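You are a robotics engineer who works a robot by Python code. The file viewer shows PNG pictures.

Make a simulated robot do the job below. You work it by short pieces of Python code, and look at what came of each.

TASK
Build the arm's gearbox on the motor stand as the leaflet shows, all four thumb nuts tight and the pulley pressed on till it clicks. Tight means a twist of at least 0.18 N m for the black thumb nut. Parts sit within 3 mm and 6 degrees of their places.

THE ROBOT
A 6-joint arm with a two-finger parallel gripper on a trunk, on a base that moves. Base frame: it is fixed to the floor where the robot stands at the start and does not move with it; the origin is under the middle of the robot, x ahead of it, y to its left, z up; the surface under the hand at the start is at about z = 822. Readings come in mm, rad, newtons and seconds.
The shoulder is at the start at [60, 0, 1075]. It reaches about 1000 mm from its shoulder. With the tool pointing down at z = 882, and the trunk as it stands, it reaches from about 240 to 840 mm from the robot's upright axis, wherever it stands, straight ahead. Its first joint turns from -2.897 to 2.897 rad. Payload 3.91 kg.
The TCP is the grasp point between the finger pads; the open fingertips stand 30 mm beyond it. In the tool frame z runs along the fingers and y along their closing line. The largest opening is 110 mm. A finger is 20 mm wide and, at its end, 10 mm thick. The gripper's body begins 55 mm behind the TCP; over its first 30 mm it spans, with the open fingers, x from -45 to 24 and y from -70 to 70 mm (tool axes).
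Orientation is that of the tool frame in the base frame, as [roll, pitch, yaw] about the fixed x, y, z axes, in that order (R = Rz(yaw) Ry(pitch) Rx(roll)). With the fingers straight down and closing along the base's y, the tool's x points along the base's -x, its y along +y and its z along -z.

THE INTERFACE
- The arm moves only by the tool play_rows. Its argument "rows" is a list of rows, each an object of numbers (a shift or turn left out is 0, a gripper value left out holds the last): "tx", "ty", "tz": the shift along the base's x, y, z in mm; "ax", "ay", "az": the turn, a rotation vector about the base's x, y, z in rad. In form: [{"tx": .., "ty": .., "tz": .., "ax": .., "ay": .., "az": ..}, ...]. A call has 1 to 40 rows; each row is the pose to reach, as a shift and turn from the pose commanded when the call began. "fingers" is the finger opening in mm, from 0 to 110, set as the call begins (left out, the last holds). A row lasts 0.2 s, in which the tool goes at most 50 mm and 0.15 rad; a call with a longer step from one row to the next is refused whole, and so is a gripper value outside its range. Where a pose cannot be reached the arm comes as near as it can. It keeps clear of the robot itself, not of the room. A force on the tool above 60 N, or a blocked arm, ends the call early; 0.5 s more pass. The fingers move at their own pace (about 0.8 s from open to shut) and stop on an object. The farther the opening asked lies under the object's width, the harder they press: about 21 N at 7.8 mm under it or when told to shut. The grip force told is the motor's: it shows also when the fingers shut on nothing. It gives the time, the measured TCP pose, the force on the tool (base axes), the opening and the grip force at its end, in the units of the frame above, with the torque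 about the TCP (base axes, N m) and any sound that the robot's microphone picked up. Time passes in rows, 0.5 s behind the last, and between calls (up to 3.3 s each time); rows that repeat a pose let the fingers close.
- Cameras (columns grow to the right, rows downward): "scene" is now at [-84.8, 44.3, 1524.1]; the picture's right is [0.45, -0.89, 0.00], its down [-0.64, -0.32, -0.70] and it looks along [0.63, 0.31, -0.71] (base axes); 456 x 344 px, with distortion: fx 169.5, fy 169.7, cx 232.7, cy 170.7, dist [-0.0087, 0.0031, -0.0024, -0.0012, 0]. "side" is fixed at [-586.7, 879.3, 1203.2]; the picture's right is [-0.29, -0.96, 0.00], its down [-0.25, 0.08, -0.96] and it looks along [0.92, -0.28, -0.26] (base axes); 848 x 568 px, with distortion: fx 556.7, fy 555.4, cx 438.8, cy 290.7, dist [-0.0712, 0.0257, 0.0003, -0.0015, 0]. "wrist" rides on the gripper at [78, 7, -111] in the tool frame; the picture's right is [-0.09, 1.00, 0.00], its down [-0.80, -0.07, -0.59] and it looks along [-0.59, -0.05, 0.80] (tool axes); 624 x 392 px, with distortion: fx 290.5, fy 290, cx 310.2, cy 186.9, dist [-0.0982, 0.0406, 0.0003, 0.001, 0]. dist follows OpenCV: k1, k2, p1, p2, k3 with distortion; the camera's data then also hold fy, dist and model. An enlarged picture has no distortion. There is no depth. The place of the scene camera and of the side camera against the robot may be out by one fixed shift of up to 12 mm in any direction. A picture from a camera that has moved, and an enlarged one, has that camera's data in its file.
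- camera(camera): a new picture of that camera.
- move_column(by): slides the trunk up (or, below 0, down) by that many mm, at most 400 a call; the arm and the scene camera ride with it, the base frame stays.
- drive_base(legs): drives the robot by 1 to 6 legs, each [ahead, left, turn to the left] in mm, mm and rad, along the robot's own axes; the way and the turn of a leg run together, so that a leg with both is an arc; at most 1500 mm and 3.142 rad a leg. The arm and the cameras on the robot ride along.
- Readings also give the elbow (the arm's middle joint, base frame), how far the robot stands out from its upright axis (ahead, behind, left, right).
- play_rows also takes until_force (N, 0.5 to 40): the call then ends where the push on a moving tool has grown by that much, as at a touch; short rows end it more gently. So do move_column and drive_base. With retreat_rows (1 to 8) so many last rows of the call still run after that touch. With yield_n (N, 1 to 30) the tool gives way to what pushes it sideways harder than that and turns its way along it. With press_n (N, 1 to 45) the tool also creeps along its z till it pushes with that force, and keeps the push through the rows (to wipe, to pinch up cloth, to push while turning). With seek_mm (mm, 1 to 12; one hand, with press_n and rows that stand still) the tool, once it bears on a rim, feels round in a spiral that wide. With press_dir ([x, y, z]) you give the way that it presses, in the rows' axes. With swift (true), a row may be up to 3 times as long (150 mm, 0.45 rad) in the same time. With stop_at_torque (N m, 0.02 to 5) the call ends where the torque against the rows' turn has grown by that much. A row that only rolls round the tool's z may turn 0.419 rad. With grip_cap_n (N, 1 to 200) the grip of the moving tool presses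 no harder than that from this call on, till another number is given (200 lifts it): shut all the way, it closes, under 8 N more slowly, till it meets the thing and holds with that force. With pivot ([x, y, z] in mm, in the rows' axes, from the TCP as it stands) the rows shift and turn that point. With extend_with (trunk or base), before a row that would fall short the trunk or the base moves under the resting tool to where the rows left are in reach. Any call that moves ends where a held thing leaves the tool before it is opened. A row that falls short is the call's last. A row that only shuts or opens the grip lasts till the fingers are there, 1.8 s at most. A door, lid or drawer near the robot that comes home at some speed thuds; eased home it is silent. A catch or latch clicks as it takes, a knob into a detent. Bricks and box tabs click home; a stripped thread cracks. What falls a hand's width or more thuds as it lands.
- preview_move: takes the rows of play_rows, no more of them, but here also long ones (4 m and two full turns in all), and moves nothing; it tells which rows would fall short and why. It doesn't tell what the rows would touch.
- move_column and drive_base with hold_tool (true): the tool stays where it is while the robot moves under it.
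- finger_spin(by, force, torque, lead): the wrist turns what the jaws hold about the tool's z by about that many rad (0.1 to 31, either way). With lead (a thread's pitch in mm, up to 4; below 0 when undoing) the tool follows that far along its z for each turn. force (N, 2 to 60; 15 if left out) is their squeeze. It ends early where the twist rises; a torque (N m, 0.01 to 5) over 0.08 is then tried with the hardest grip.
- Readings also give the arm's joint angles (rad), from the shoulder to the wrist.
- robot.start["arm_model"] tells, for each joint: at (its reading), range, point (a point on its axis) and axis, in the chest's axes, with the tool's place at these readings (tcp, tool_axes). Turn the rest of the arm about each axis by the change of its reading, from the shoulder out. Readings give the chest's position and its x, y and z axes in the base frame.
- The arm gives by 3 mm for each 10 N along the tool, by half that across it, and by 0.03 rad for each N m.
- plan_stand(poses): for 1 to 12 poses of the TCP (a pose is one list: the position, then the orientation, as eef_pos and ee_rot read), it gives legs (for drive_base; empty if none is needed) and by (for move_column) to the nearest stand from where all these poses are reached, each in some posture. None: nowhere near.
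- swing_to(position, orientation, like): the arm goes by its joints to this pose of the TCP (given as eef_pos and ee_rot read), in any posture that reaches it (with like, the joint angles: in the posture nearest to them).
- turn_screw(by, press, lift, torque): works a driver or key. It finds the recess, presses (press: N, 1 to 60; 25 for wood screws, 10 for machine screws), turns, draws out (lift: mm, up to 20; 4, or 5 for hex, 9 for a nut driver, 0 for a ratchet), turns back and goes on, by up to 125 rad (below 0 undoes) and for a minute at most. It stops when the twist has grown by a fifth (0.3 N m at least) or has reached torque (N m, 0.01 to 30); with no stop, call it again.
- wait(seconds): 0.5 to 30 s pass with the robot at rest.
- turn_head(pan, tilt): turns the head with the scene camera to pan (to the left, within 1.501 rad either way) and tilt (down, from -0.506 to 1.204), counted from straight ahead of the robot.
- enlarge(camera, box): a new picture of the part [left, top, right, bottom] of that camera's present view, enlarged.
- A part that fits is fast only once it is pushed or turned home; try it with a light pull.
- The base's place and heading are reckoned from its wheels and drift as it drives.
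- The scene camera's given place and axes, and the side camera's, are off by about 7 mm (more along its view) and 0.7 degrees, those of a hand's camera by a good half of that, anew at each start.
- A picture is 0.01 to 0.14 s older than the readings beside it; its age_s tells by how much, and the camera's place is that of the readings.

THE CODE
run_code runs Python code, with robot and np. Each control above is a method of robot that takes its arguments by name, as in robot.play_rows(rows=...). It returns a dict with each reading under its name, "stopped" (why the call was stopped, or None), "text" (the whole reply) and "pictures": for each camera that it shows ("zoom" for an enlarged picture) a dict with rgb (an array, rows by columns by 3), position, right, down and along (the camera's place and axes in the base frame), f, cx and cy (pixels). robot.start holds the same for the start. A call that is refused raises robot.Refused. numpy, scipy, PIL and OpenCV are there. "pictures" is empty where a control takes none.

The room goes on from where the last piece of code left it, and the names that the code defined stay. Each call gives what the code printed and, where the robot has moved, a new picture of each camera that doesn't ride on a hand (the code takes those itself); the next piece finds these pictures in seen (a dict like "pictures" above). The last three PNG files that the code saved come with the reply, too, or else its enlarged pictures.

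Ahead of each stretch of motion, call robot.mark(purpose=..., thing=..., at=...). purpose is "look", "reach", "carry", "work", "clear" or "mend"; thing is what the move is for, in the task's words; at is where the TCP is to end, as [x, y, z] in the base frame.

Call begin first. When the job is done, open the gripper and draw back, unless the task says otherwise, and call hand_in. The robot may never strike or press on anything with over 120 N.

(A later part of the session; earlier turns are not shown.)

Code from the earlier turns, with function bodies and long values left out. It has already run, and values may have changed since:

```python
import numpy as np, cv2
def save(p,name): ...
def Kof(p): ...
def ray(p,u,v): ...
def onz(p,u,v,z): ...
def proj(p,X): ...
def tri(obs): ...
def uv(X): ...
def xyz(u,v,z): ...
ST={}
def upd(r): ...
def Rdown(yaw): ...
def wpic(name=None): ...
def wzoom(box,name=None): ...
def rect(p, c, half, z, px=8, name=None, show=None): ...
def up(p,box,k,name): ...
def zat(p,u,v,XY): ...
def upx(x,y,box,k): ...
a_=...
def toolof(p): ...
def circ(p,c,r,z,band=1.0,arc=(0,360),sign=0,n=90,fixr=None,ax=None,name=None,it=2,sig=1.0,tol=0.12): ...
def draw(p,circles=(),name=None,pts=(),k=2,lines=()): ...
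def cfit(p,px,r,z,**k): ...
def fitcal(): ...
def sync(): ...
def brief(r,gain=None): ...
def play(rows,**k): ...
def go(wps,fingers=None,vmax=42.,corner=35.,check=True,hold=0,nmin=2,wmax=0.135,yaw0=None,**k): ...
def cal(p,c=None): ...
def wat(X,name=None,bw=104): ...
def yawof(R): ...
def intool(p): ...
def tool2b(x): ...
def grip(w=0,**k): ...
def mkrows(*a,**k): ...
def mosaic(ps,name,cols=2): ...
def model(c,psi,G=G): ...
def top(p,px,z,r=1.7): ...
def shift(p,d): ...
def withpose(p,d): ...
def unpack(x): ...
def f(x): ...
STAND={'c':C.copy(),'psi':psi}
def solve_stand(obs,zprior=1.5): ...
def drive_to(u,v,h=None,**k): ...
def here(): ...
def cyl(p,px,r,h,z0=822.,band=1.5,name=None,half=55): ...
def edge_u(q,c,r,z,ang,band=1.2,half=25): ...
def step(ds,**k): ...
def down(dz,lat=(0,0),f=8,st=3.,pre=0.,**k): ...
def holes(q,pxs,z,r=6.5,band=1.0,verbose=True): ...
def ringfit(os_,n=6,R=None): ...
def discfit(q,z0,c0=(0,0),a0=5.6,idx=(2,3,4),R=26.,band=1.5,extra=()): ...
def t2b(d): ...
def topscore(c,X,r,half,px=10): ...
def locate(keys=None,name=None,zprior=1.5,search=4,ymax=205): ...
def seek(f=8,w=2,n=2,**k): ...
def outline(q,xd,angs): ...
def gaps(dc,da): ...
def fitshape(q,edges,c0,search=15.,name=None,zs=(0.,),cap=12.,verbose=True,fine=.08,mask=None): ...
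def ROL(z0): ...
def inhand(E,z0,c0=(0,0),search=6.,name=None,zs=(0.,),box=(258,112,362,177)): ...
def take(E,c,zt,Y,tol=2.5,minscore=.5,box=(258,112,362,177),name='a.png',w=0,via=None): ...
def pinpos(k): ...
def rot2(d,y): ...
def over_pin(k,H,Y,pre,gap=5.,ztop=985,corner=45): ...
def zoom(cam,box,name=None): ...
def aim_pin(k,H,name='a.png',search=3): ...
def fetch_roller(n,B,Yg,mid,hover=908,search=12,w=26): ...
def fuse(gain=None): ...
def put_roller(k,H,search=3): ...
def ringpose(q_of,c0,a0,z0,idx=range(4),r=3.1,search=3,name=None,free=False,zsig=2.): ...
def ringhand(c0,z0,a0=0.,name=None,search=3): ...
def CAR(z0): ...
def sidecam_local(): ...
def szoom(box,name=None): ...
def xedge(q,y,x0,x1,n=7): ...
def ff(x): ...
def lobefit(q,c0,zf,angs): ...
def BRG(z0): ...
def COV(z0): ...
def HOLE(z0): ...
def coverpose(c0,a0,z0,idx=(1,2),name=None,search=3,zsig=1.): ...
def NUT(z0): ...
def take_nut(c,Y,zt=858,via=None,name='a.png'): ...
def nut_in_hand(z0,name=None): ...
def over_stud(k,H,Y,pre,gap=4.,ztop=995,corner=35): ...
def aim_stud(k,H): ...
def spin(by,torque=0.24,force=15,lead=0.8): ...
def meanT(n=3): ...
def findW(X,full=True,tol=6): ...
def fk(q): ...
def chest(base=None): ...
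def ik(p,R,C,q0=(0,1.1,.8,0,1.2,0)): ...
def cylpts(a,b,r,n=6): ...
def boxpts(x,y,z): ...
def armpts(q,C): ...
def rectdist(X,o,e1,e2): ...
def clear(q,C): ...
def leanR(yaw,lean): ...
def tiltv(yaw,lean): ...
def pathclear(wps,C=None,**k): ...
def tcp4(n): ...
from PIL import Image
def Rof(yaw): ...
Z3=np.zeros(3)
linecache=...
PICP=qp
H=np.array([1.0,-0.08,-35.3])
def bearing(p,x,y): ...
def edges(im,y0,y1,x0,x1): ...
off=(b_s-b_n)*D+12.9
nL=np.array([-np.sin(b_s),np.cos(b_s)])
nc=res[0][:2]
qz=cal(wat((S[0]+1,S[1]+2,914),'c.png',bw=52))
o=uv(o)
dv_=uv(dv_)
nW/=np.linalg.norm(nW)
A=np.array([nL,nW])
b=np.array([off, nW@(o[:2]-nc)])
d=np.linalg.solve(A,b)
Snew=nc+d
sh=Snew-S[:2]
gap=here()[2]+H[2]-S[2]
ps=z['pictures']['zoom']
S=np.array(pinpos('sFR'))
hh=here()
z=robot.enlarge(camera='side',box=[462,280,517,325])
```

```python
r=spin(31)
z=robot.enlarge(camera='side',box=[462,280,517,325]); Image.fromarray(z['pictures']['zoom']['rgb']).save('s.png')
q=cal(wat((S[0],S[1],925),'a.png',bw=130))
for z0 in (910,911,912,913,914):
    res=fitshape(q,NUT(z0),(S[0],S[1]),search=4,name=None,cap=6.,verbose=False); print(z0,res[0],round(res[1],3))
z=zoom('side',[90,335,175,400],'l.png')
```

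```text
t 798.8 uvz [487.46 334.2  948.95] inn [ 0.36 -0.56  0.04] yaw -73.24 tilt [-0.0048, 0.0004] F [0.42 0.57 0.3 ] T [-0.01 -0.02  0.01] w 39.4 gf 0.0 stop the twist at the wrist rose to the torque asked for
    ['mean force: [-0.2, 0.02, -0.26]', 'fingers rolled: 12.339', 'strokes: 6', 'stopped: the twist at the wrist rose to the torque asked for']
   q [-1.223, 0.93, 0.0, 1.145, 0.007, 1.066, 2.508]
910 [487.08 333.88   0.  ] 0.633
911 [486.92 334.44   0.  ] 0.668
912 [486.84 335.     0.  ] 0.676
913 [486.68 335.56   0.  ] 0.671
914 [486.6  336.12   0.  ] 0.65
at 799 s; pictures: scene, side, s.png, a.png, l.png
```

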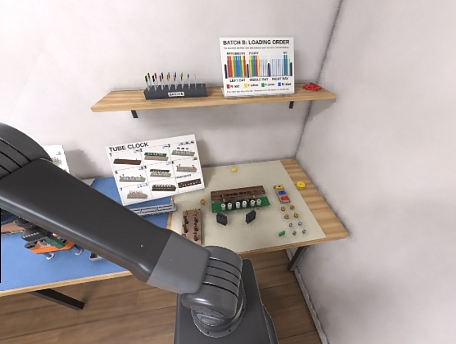

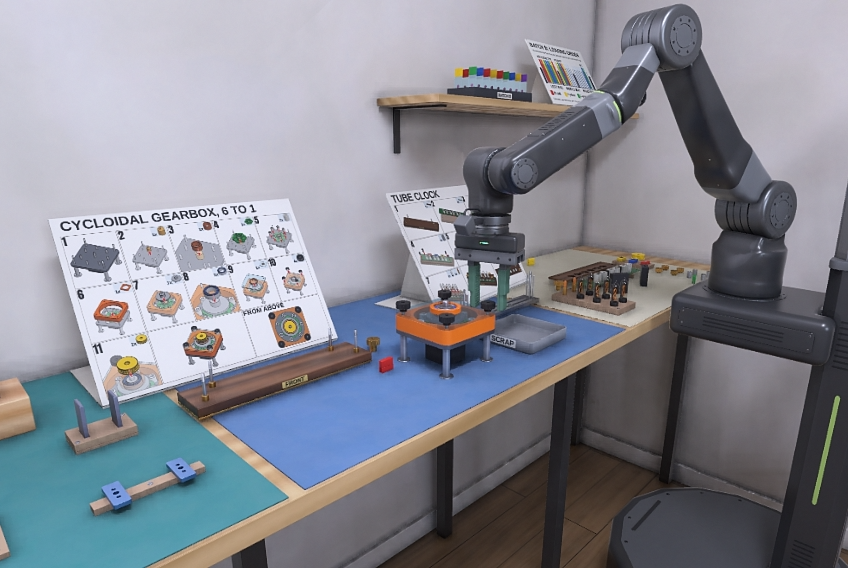

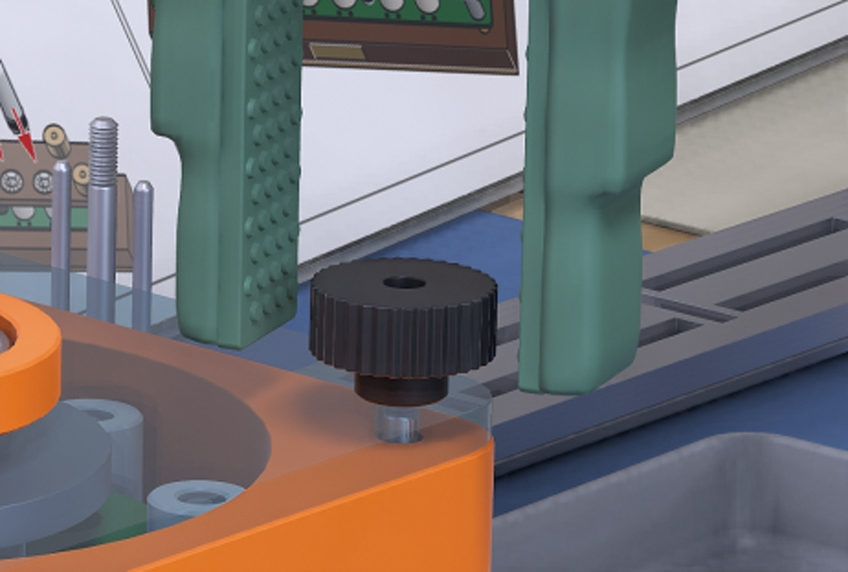

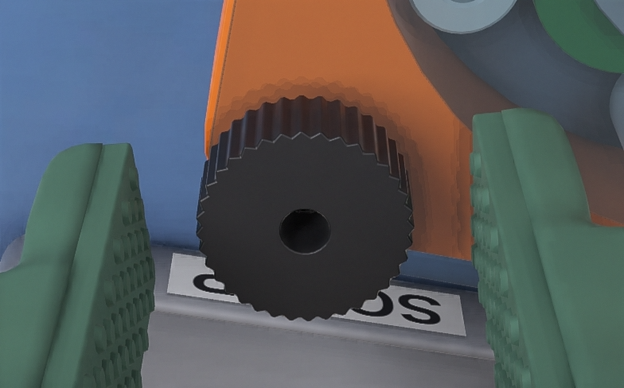

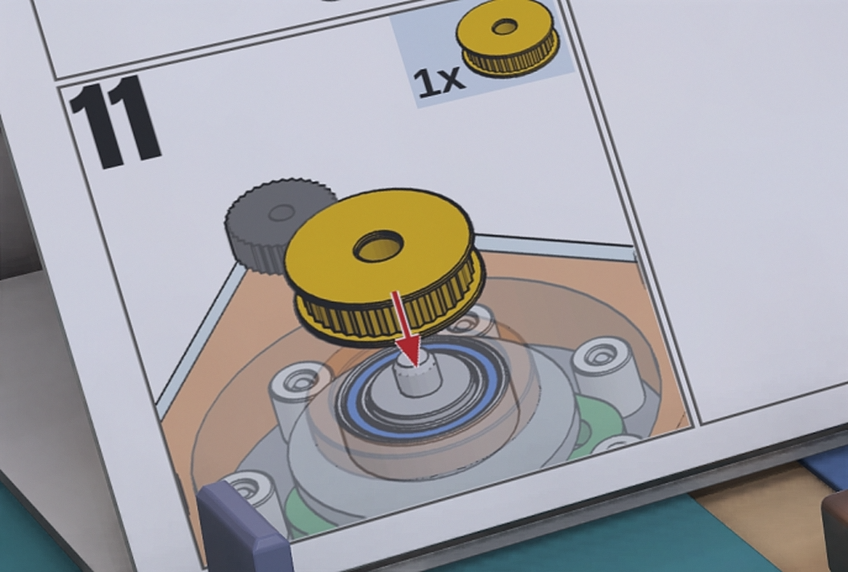

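```python
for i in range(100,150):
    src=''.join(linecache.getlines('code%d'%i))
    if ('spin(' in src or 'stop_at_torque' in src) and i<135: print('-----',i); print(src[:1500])
def PUL(z0,R=22,h=15,rb=5.6): return [(R,z0+h,'all'),(rb,z0+h,'all'),(R,z0,'near',60)]
best=[]
for R_ in (20,20.5,21,21.5,22,22.5):
    for h_ in (12,13,14,15,16,17):
        rr=fitshape(PICP,[(R_,820.5+h_,'all'),(R_,820.5,'near',60)],(705.4,-728.3),search=3,cap=6.,verbose=False); best.append((rr[1],R_,h_,rr[0]))
best.sort(key=lambda t:-t[0]); 
for b in best[:6]: print(b)
b=best[0]; fitshape(PICP,PUL(820.5,b[1],b[2]),b[3],search=2,cap=6.,name='b.png');
```

```text
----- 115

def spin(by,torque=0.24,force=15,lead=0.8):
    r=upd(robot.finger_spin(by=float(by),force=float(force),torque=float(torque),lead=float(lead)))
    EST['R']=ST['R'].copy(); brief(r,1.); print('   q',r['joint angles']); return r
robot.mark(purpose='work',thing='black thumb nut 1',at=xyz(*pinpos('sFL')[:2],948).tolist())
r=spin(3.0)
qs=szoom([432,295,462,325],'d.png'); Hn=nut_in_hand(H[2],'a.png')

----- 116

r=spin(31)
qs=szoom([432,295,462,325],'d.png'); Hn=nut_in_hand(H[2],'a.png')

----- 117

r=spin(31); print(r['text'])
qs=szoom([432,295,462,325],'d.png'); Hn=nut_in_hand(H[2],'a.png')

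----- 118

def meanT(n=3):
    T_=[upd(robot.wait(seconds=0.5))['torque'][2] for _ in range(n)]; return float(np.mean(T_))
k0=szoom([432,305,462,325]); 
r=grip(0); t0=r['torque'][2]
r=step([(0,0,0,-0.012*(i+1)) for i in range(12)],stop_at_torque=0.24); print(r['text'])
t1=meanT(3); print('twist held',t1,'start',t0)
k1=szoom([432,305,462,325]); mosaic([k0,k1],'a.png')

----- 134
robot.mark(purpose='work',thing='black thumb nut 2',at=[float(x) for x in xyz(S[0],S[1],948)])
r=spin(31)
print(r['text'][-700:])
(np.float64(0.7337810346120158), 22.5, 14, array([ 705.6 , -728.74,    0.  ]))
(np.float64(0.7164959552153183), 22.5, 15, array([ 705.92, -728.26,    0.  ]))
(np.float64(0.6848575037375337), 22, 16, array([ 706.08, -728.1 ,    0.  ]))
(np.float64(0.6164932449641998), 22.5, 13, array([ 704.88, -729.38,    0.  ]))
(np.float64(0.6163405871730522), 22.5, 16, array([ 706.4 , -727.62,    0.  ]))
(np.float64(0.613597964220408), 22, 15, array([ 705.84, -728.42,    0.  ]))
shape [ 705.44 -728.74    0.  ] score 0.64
at 799 s; pictures: b.png
```

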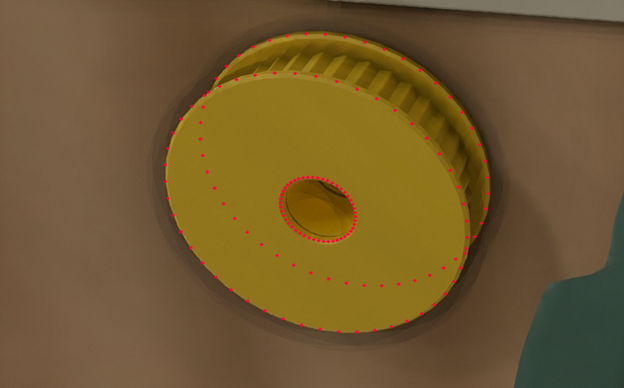

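```python
h=here(); y0=yawof(ST['R']); Y=np.radians(-90); c=np.array([705.5,-728.7])
wps=[(h+np.array([0,0,50]),y0,Z3),(np.array([545,50,1005.]),np.radians(-77),Z3),(np.array([640,-450,995.]),np.radians(-87),Z3),(np.array([c[0]-3,c[1]+20,945.]),Y,Z3),(np.array([c[0],c[1],897.]),Y,Z3)]
pc=pathclear(wps)
if pc[:,:4].min()>20:
    robot.mark(purpose='reach',thing='yellow pulley',at=[float(x) for x in xyz(c[0],c[1],852)])
    r=go(wps,fingers=60,vmax=45,corner=30)
    p=wpic('w0.png')
    q=cal(wat((c[0],c[1],830),'a.png',bw=150))
    best=[]
    for z0 in (819,820,821,822):
      for R_ in (22,22.25,22.5):
        for h_ in (13,14,15,16):
            rr=fitshape(q,PUL(z0,R_,h_)[::2],tuple(c),search=3,cap=6.,verbose=False); best.append((round(rr[1],3),z0,R_,h_,rr[0]))
    best.sort(key=lambda t:-t[0])
    for b in best[:8]: print(b)
    b=best[0]; fitshape(q,PUL(b[1],b[2],b[3]),b[4],search=2,cap=6.,name='b.png');
```

```text
30 min leaflet, wall, side, shelf [191.7 160.9  26.3  64.2] ik 0.0 min wrist bend 0.82
t 805.5 uvz [ 705.88 -729.13  897.52] inn [ 0.75 -0.86  1.04] yaw -89.99 tilt [0.0001, 0.0004] F [-0.43 -0.79 -1.  ] T [ 0.01 -0.02  0.01] w 59.3 gf 0.0 stop None
(np.float64(0.804), 822, 22.5, 14, array([ 704.42, -727.86,    0.  ]))
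(np.float64(0.791), 821, 22.5, 14, array([ 704.34, -728.18,    0.  ]))
(np.float64(0.779), 822, 22.5, 13, array([ 704.34, -728.1 ,    0.  ]))
(np.float64(0.775), 820, 22.5, 15, array([ 704.34, -728.34,    0.  ]))
(np.float64(0.771), 821, 22.5, 15, array([ 704.42, -728.02,    0.  ]))
(np.float64(0.769), 822, 22.25, 15, array([ 704.42, -727.46,    0.  ]))
(np.float64(0.735), 820, 22.5, 14, array([ 704.26, -728.58,    0.  ]))
(np.float64(0.735), 822, 22.25, 14, array([ 704.42, -727.7 ,    0.  ]))
shape [ 704.26 -727.86    0.  ] score 0.7
at 806 s; pictures: scene, side, w0.png, a.png, b.png
```

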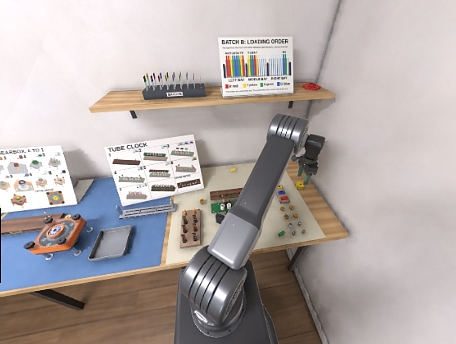

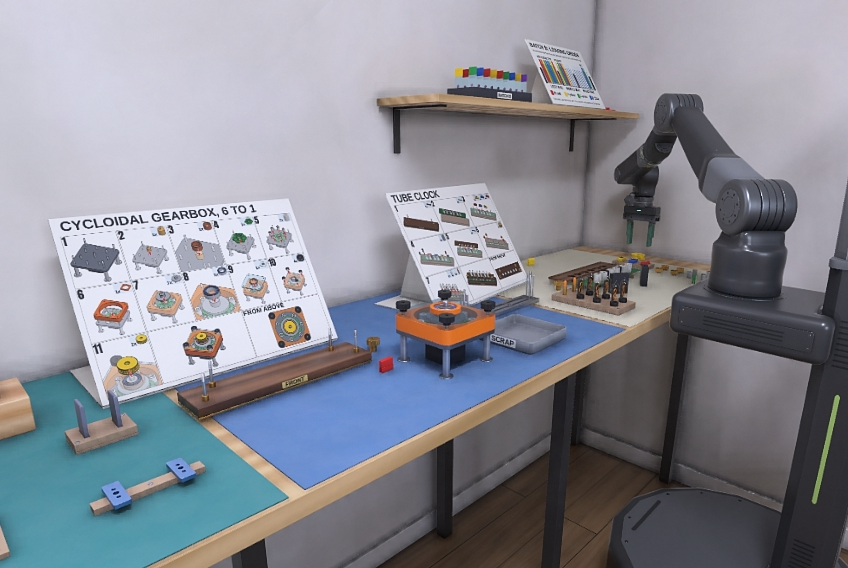

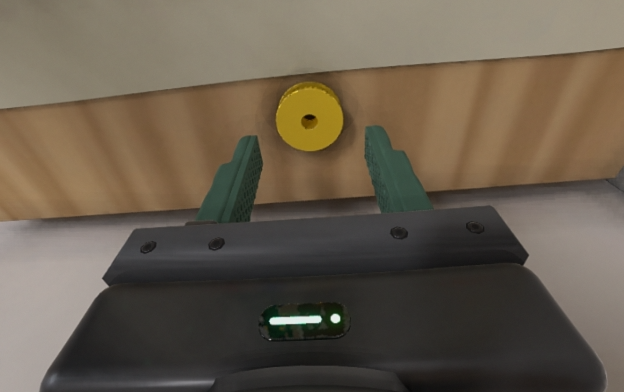

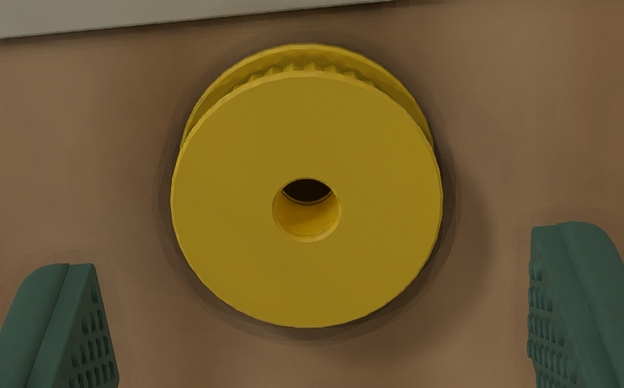

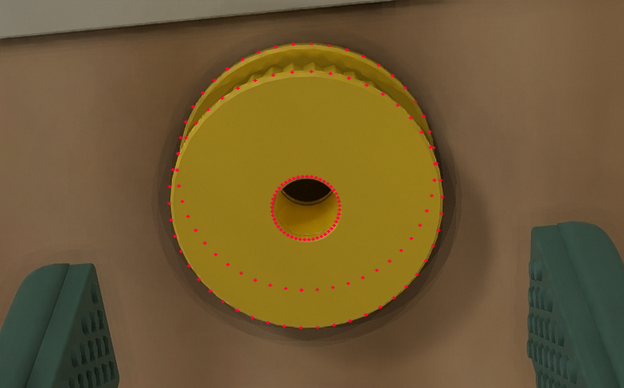

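```python
c=np.array([704.35,-728.0])
r=go([((c[0],c[1],875),Y),((c[0],c[1],852.3),Y)],vmax=20,until_force=6)
z0=821.2-here()[2]
BX=(240,100,380,188)
qi=intool(wzoom(BX)); res=fitshape(qi,PUL(z0,22.5,14),(0,0),search=5,name='a.png',cap=6.)
print(z0)
if res[1]>.45 and abs(res[0][0])<1.5 and abs(res[0][1])<3:
    r=grip(0)
    qi=intool(wzoom(BX))
    for zb in np.arange(-34,-28.9,1.):
        rr=fitshape(qi,PUL(zb,22.5,14),(0,0),search=3,cap=6.,verbose=False); print(zb,rr[0],round(rr[1],3))
    res=fitshape(qi,PUL(z0,22.5,14),(0,0),search=3,name='b.png',cap=6.)
```

```text
t 807.7 uvz [ 703.99 -727.73  851.59] inn [-1.08  0.81 -2.14] yaw -89.98 tilt [-0.0, 0.0006] F [-0.07 -0.76 -0.4 ] T [ 0.01  0.04 -0.01] w 59.3 gf 0.0 stop None
shape [1.88 1.8  0.  ] score 0.56
-30.387157180502527
at 808 s; pictures: scene, side, a.png
```

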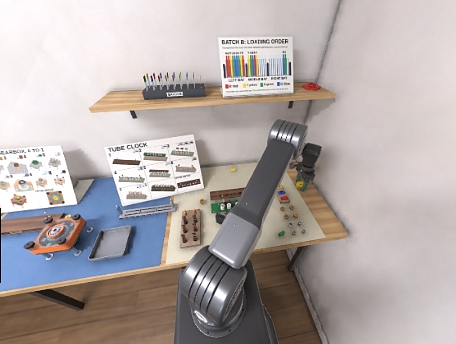

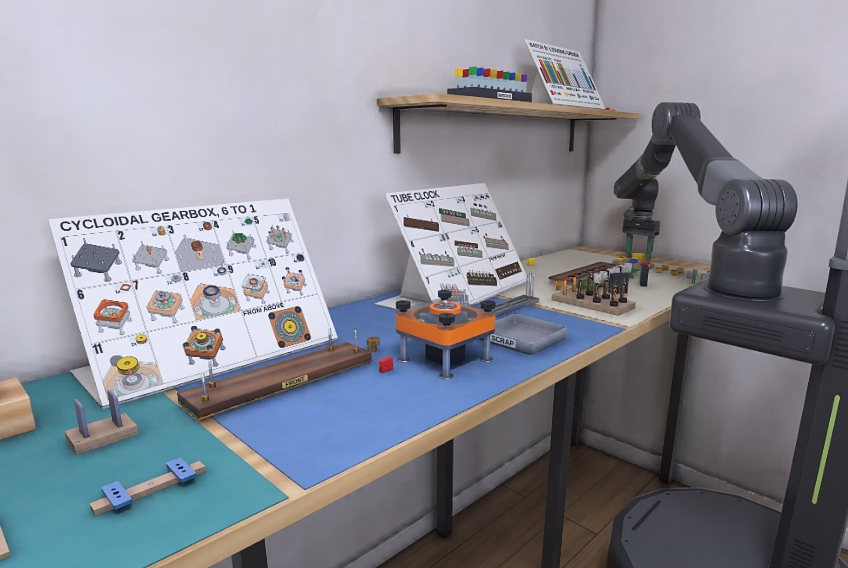

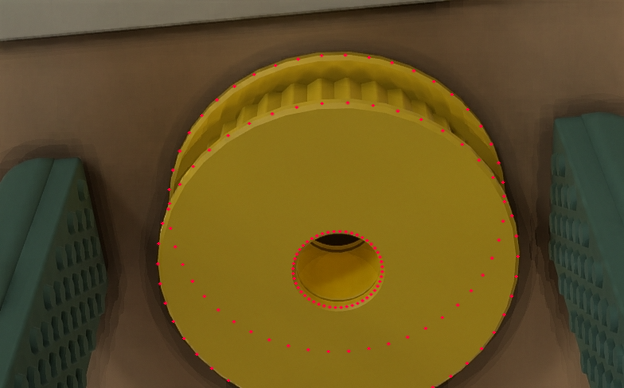

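```python
qi=intool(wzoom((240,100,400,200)))
best=[]
for zb in np.arange(-33,-26.9,.5):
    for h_ in (14,15):
        rr=fitshape(qi,PUL(zb,22.5,h_,5.7),(1,1.8),search=3,cap=6.,verbose=False); best.append((round(rr[1],3),zb,h_,rr[0]))
best.sort(key=lambda t:-t[0])
for b in best[:8]: print(b)
b=best[0]; res=fitshape(qi,PUL(b[1],22.5,b[2],5.7),b[3],search=2,cap=6.,name='b.png')
```

```text
(np.float64(0.663), np.float64(-29.5), 14, array([1.52, 1.92, 0.  ]))
(np.float64(0.661), np.float64(-30.5), 15, array([1.6 , 1.84, 0.  ]))
(np.float64(0.656), np.float64(-31.0), 15, array([1.84, 1.84, 0.  ]))
(np.float64(0.656), np.float64(-29.0), 14, array([1.28, 1.92, 0.  ]))
(np.float64(0.651), np.float64(-31.5), 15, array([2.4 , 1.84, 0.  ]))
(np.float64(0.648), np.float64(-30.0), 14, array([1.84, 1.84, 0.  ]))
(np.float64(0.647), np.float64(-32.0), 15, array([2.64, 1.84, 0.  ]))
(np.float64(0.644), np.float64(-30.0), 15, array([1.28, 1.92, 0.  ]))
shape [1.52 1.92 0.  ] score 0.66
at 808 s; pictures: b.png
```

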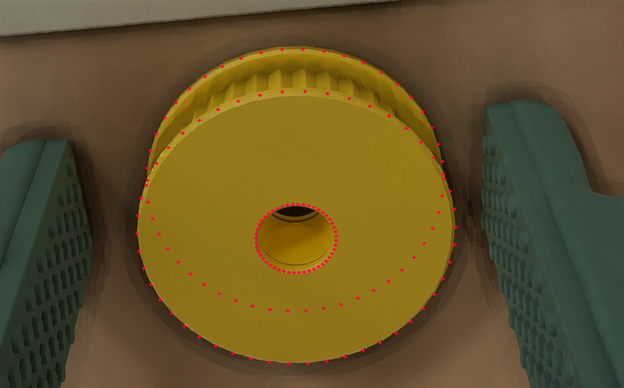

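```python
r=grip(0)
def pul_in_hand(name='b.png',zr=(-33,-26.9)):
    qi=intool(wzoom((240,100,400,200))); best=[]
    for zb in np.arange(zr[0],zr[1],.5):
        rr=fitshape(qi,PUL(zb,22.5,14.5,5.7),(1,0),search=2.5,cap=6.,verbose=False); best.append((round(rr[1],3),zb,rr[0]))
    best.sort(key=lambda t:-t[0])
    for b in best[:4]: print(b)
    b=best[0]; fitshape(qi,PUL(b[1],22.5,14.5,5.7),b[2],search=1,cap=6.,name=name,verbose=False)
    return np.r_[b[2][:2],b[1]]
H=pul_in_hand(); print(H)
```

```text
t 809.0 uvz [ 703.96 -727.46  851.36] inn [-0.1   1.08 -0.91] yaw -89.92 tilt [0.0002, 0.001] F [0.06 0.31 0.5 ] T [0.05 0.01 0.01] w 44.4 gf 21.0 stop None
    ['mean force: [0.05, 0.21, 0.14]']
(np.float64(0.634), np.float64(-29.5), array([ 1.54, -0.02,  0.  ]))
(np.float64(0.631), np.float64(-30.0), array([ 1.86, -0.02,  0.  ]))
(np.float64(0.618), np.float64(-30.5), array([ 2.18, -0.1 ,  0.  ]))
(np.float64(0.615), np.float64(-29.0), array([ 1.22, -0.02,  0.  ]))
[  1.54  -0.02 -29.5 ]
at 809 s; pictures: scene, side, b.png
```

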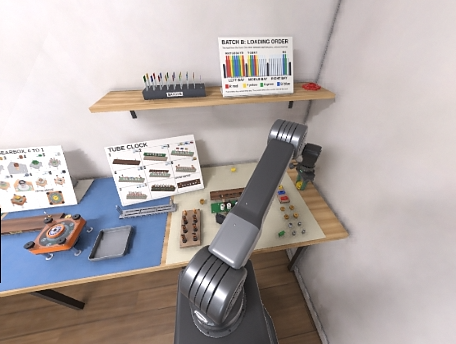

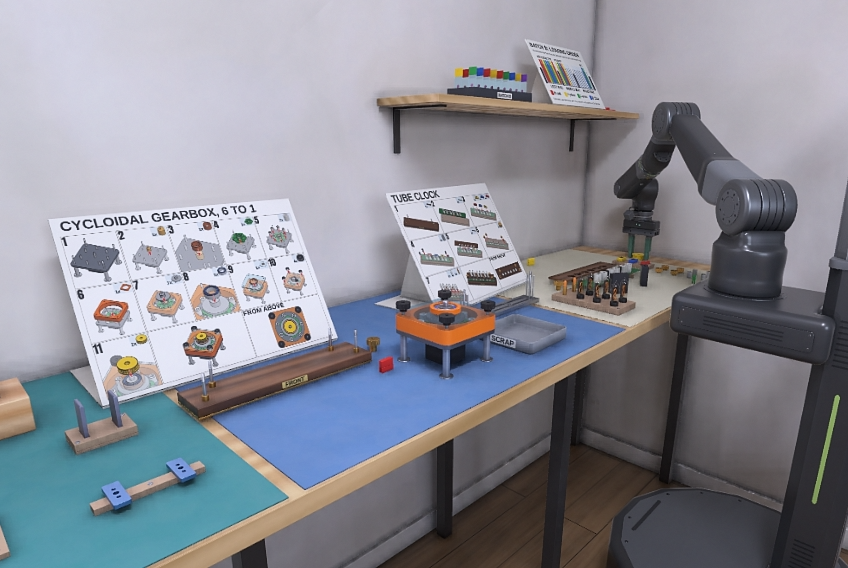

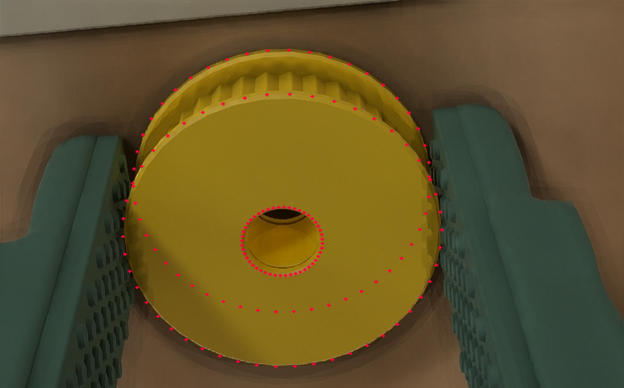

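```python
H=np.array([1.7,0.,-29.8]); h=here(); Y0=np.radians(-90); Y=np.radians(45)
C=np.array([538.8,388.6]); T=C-rot2(H[:2],Y); zs=881.3+50
wps=[(h+np.array([0,4,65]),Y0),(np.array([640,-450,995.]),np.radians(-60)),(np.array([560,50,1005.]),np.radians(5)),(np.array([T[0],T[1]-25,1003.]),Y),(np.array([T[0],T[1],zs+7-H[2]]),Y)]
pc=pathclear(wps)
if pc[:,:4].min()>20:
    robot.mark(purpose='carry',thing='yellow pulley',at=[float(x) for x in xyz(C[0],C[1],951)])
    r=go(wps,vmax=45,corner=30)
    p=wpic('w0.png')
    q=cal(wat((C[0],C[1],925),'a.png',bw=180))
    z=robot.enlarge(camera='side',box=[414,280,481,325]); ps=z['pictures']['zoom']; Image.fromarray(ps['rgb']).save('s.png')
```

```text
31 min leaflet, wall, side, shelf [190.1 162.9  28.3  69.2] ik 0.0 min wrist bend 0.82
t 816.0 uvz [537.41 387.7  967.93] inn [-0.94  1.49 -0.84] yaw 44.95 tilt [-0.0007, -0.0004] F [ 0.34 -0.64 -1.2 ] T [0.03 0.01 0.02] w 44.4 gf 21.0 stop None
at 816 s; pictures: scene, side, w0.png, a.png, s.png
```

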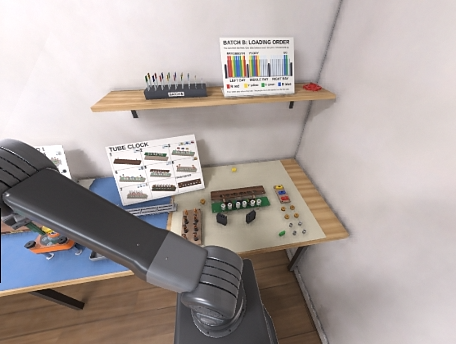

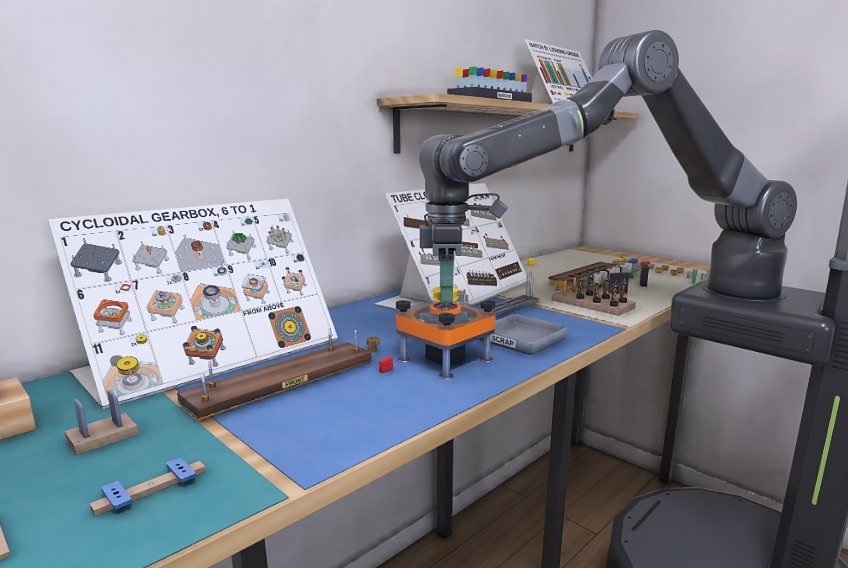

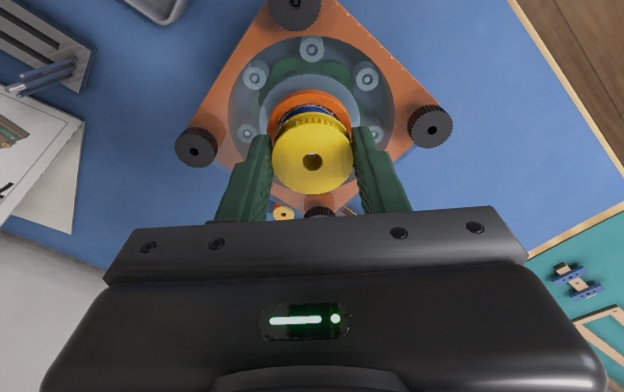

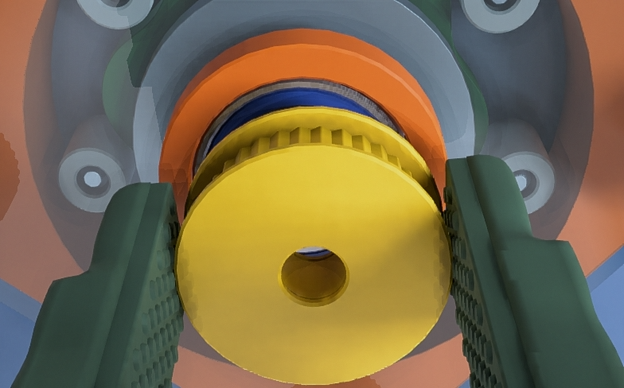

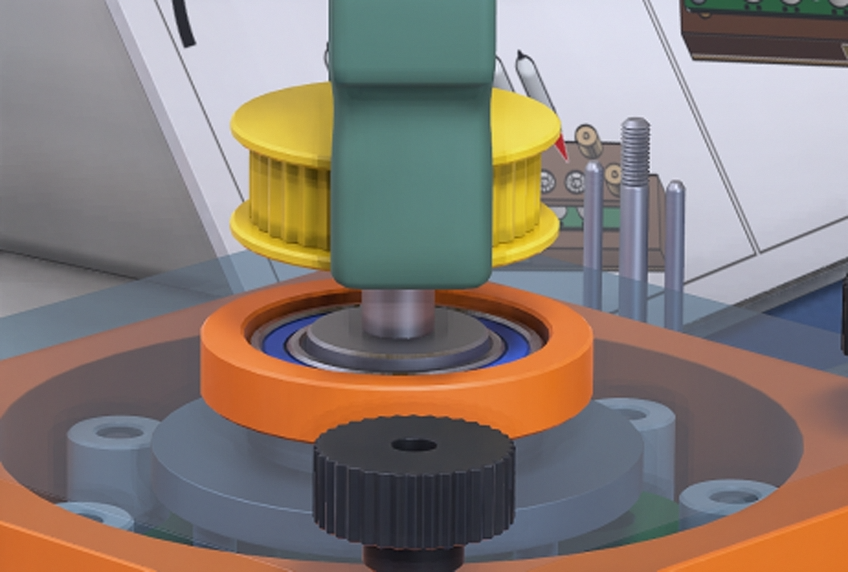

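```python
hh=here()
rp=fitshape(q,PUL(hh[2]+H[2],22.5,14.5,5.7),tuple(hh[:2]+t2b(H[:2])),search=3,cap=6.,name='a.png'); pc_=rp[0][:2]
rc=fitshape(q,[(26.9,919.3,'near',65),(21,919.3,'near',55),(26.9,911.8,'near',40)],tuple(C),search=5,cap=6.,name='b.png'); cc=rc[0][:2]
print('collar - pulley',cc-pc_, 'lat',(cc-pc_)@np.array([-.707,.707]),'along',(cc-pc_)@np.array([.707,.707]))
pf=cal(wpic())
for k,px in (('sFL',(432,130)),('sBR',(194,150))):
    X=uv(onz(pf,px[0],px[1],928)); qq=cal(wat(X)); rr=fitshape(qq,NUT(912),X[:2],search=4,cap=6.,verbose=False); print(k,rr[0],rr[1]); 
    if k=='sFL': a_=rr[0]
    else: print('mid',(a_+rr[0])/2, 'minus pulley',((a_+rr[0])/2)[:2]-pc_)
b_p,o=bearing(ps,394.5,222); b_s,_=bearing(ps,398,315); D=np.linalg.norm(C-o[:2]); print('spigot left of pulley',(b_s-b_p)*D, np.degrees(b_s))
```

```text
shape [538.49 388.94   0.  ] score 0.74
shape [540.04 387.92   0.  ] score 0.77
collar - pulley [ 1.55 -1.02] lat -1.8138349827748903 along 0.37473968984749023
sFL [486.52 439.9    0.  ] 0.7253687994285842
sBR [592.41 336.05   0.  ] 0.6720365368597148
mid [539.46 387.98   0.  ] minus pulley [ 0.97 -0.96]
spigot left of pulley -0.5165866930128816 -46.240031128254934
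at 816 s; pictures: a.png, b.png
```

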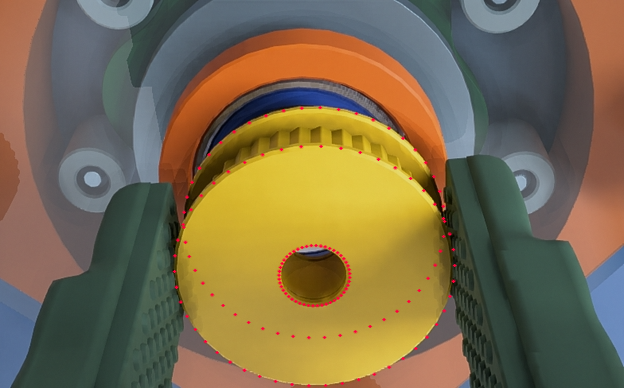

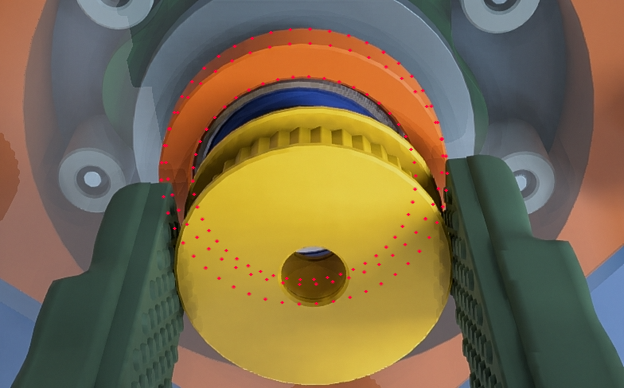

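```python
d=(0.85,-1.41)
r=down(7+11,d,f=6,st=2)
hh=here(); print('pulley bottom above plate',hh[2]+H[2]-881.3)
q=cal(wat((C[0],C[1],925),'a.png',bw=180))
z=robot.enlarge(camera='side',box=[414,280,481,325]); ps=z['pictures']['zoom']; Image.fromarray(ps['rgb']).save('s.png')
```

```text
t 818.9 uvz [537.88 386.52 952.8 ] inn [-0.38  0.24  2.87] yaw 44.94 tilt [-0.0011, 0.0001] F [-2.06  1.23 -0.6 ] T [0.05 0.04 0.04] w 44.4 gf 21.2 stop stopped in row 11: the force on the tool changed by as much as was asked; the commanded pose now lies on the row's line, as far along as the tool got
    ['heard: snap', "stopped in row 11: the force on the tool changed by as much as was asked; the commanded pose now lies on the row's line, as far along as the tool got"]
pulley bottom above plate 41.69863354205961
at 819 s; pictures: scene, side, a.png, s.png
```

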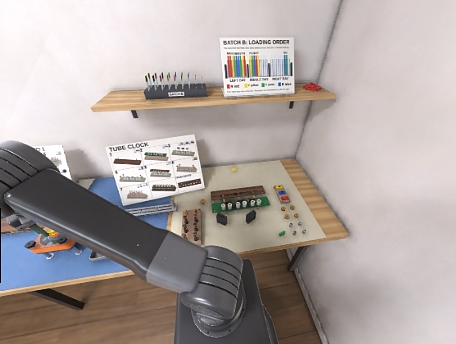

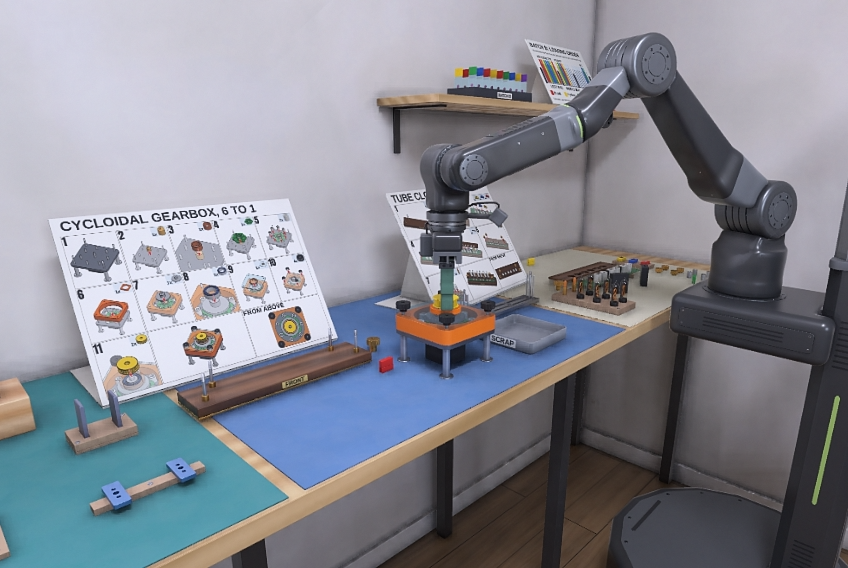

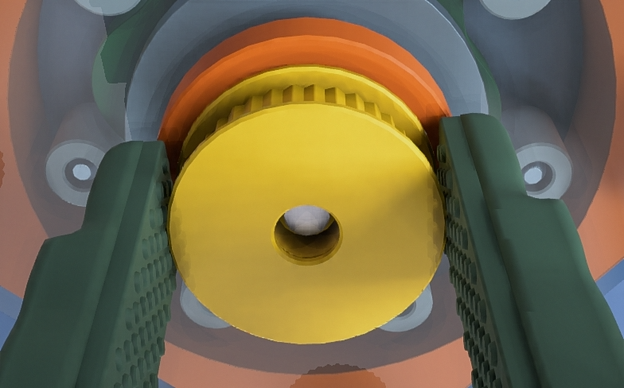

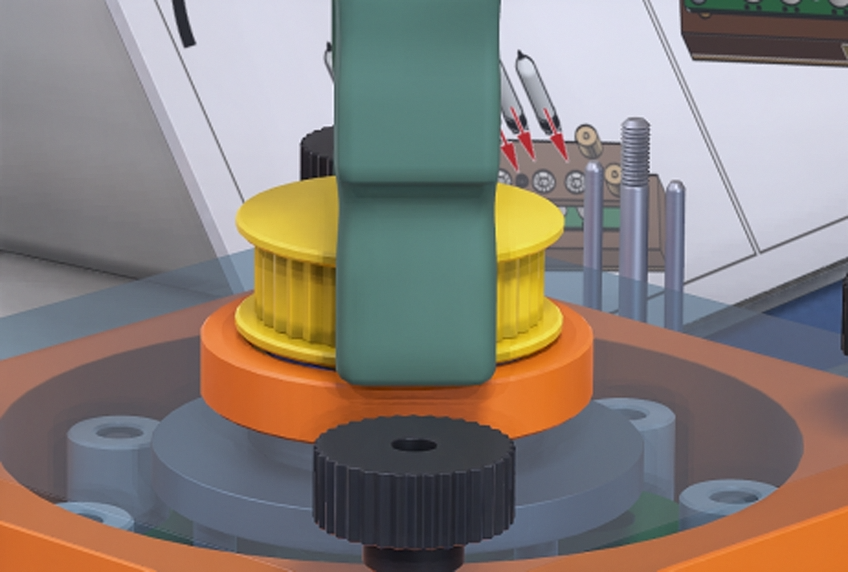

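```python
robot.mark(purpose='work',thing='yellow pulley',at=[float(x) for x in xyz(*(here()+np.array([0,0,-1.5])))])
P0=ps['rgb'].copy()
r=down(9,f=15,st=1.0)
print(r['wrist_force'])
z=robot.enlarge(camera='side',box=[414,280,481,325]); ps=z['pictures']['zoom']; Image.fromarray(ps['rgb']).save('s.png')
P1=ps['rgb'].copy()
def yel(im):
    im=im.astype(float); m=(im[...,0]>130)&(im[...,1]>110)&(im[...,2]<0.5*im[...,1])&(im[...,1]>0.72*im[...,0]); col=m[:,290:320]; ys=np.where(col.mean(1)>.5)[0]; return ys.min(),ys.max()
print(yel(P0),yel(P1))
```

```text
t 821.4 uvz [537.85 386.9  952.52] inn [-0.02  0.38  8.72] yaw 44.94 tilt [-0.0013, 0.0006] F [-0.98  1.33  1.7 ] T [ 0.03  0.02 -0.01] w 44.3 gf 20.4 stop stopped in row 9: the force on the tool changed by as much as was asked; the commanded pose now lies on the row's line, as far along as the tool got
    ["stopped in row 9: the force on the tool changed by as much as was asked; the commanded pose now lies on the row's line, as far along as the tool got"]
[-1.5, 0.7, 1.7]
(np.int64(181), np.int64(358)) (np.int64(182), np.int64(361))
at 821 s; pictures: scene, side, s.png
```

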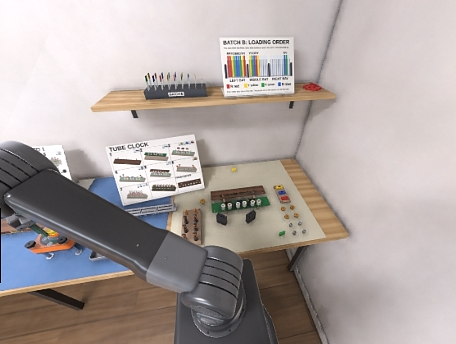

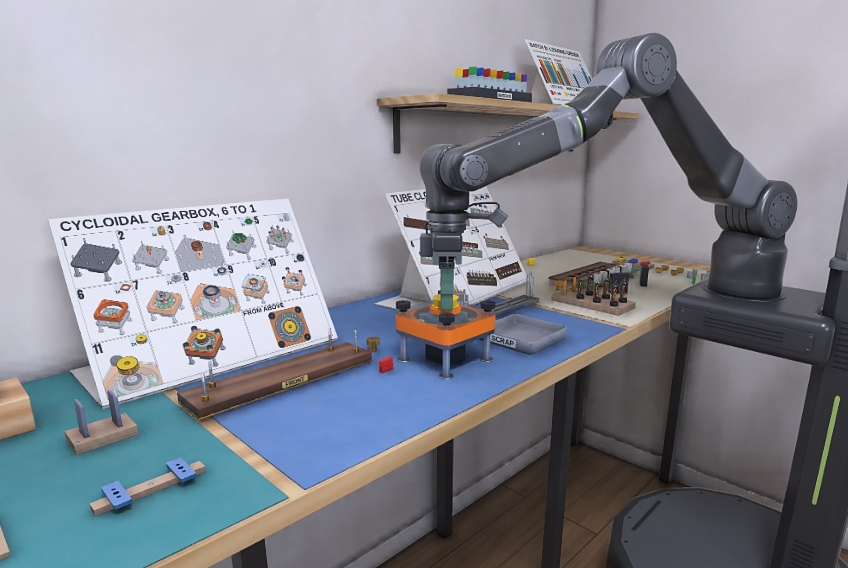

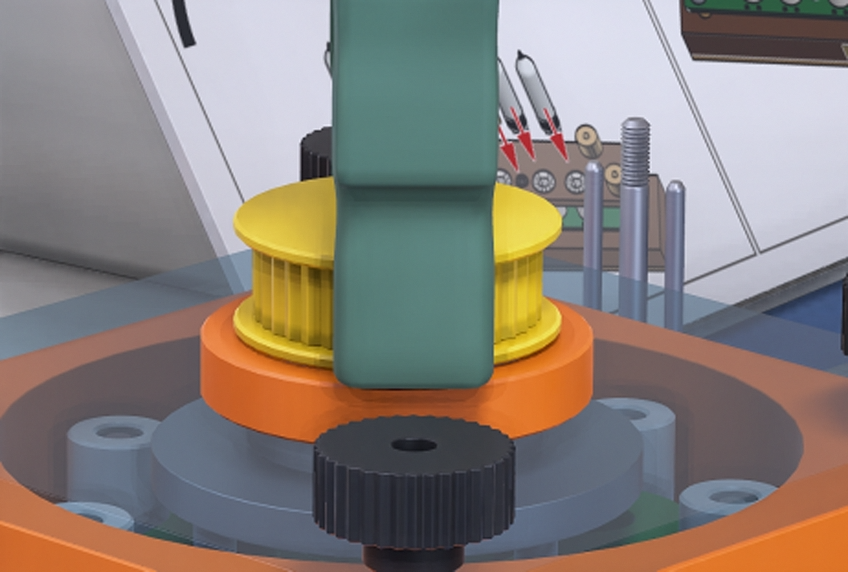

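```python
r=step([(0,0,0.8*(i+1)) for i in range(8)],until_force=5)
z=robot.enlarge(camera='side',box=[414,280,481,325]); ps=z['pictures']['zoom']; Image.fromarray(ps['rgb']).save('s.png')
print(yel(P1),yel(ps['rgb']))
```

```text
t 822.7 uvz [537.71 386.58 953.11] inn [-0.14 -0.32 -5.81] yaw 44.93 tilt [-0.0017, 0.001] F [-1.    0.88 -1.  ] T [0.05 0.07 0.  ] w 44.4 gf 20.9 stop stopped in row 4: the force on the tool changed by as much as was asked; the commanded pose now lies on the row's line, as far along as the tool got
    ["stopped in row 4: the force on the tool changed by as much as was asked; the commanded pose now lies on the row's line, as far along as the tool got"]
(np.int64(182), np.int64(361)) (np.int64(179), np.int64(356))
at 823 s; pictures: scene, side, s.png
```

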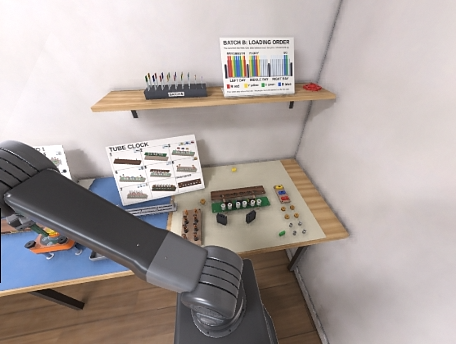

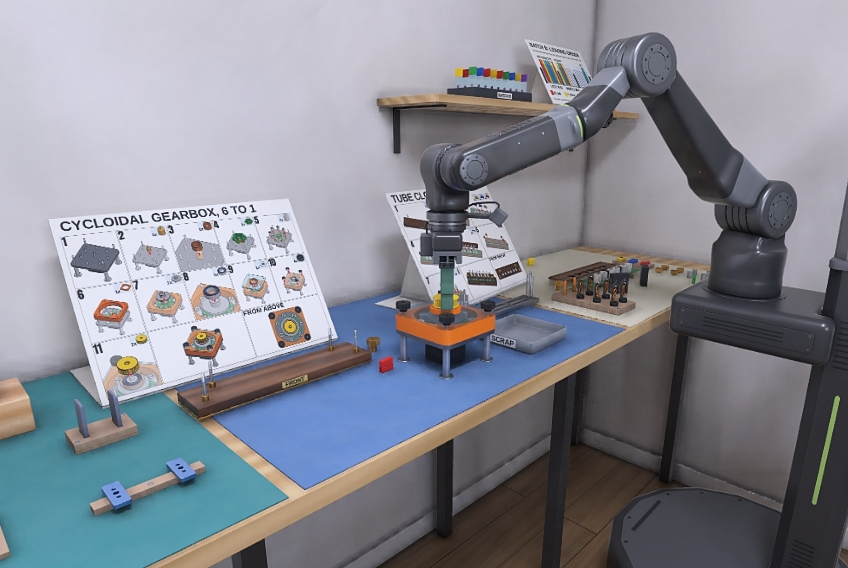

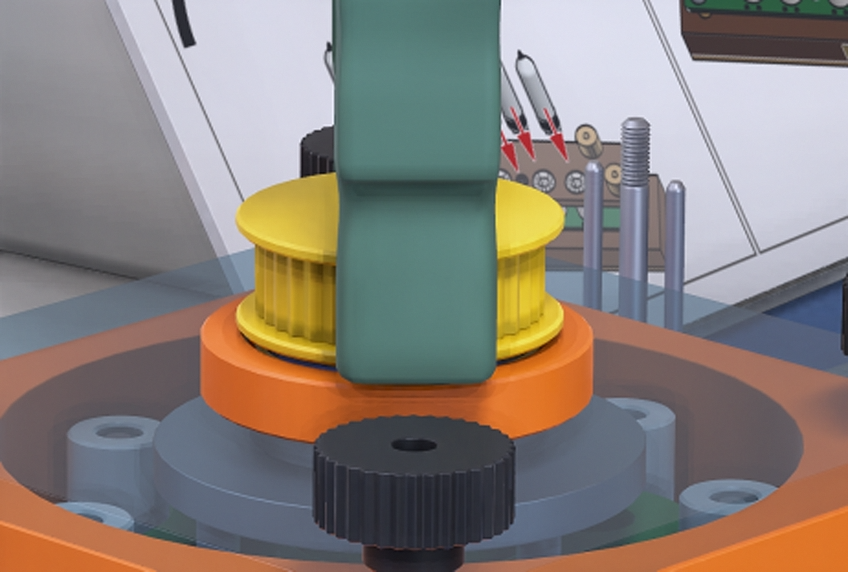

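```python
h=here(); E=np.array([h[0]-25,h[1]-25,1075.])
robot.mark(purpose='clear',thing='yellow pulley',at=[float(x) for x in xyz(*E)])
r=grip(62)
r=go([(h+np.array([0,0,50]),Y,Z3),(E,Y,Z3)],vmax=35,corner=25)
p=wpic('w0.png')
q=cal(wat((539.5,388,925),'a.png',bw=260))
z=robot.enlarge(camera='side',box=[385,275,510,385]); Image.fromarray(z['pictures']['zoom']['rgb']).save('s.png')
```

```text
t 823.5 uvz [538.44 386.33 953.25] inn [ 1.45 -0.49  0.29] yaw 44.92 tilt [-0.0022, 0.0012] F [-0.42  0.69  1.2 ] T [ 0.03 -0.03  0.01] w 62.3 gf 0.0 stop None
    ['mean force: [-0.68, 0.36, -0.28]']
t 825.1 uvz [ 512.55  361.52 1075.27] inn [-0.5  -0.16  0.82] yaw 44.99 tilt [-0.0005, 0.0004] F [-0.63 -0.11  0.2 ] T [-0.03  0.01  0.03] w 62.3 gf 0.0 stop None
at 825 s; pictures: scene, side, w0.png, a.png, s.png
```

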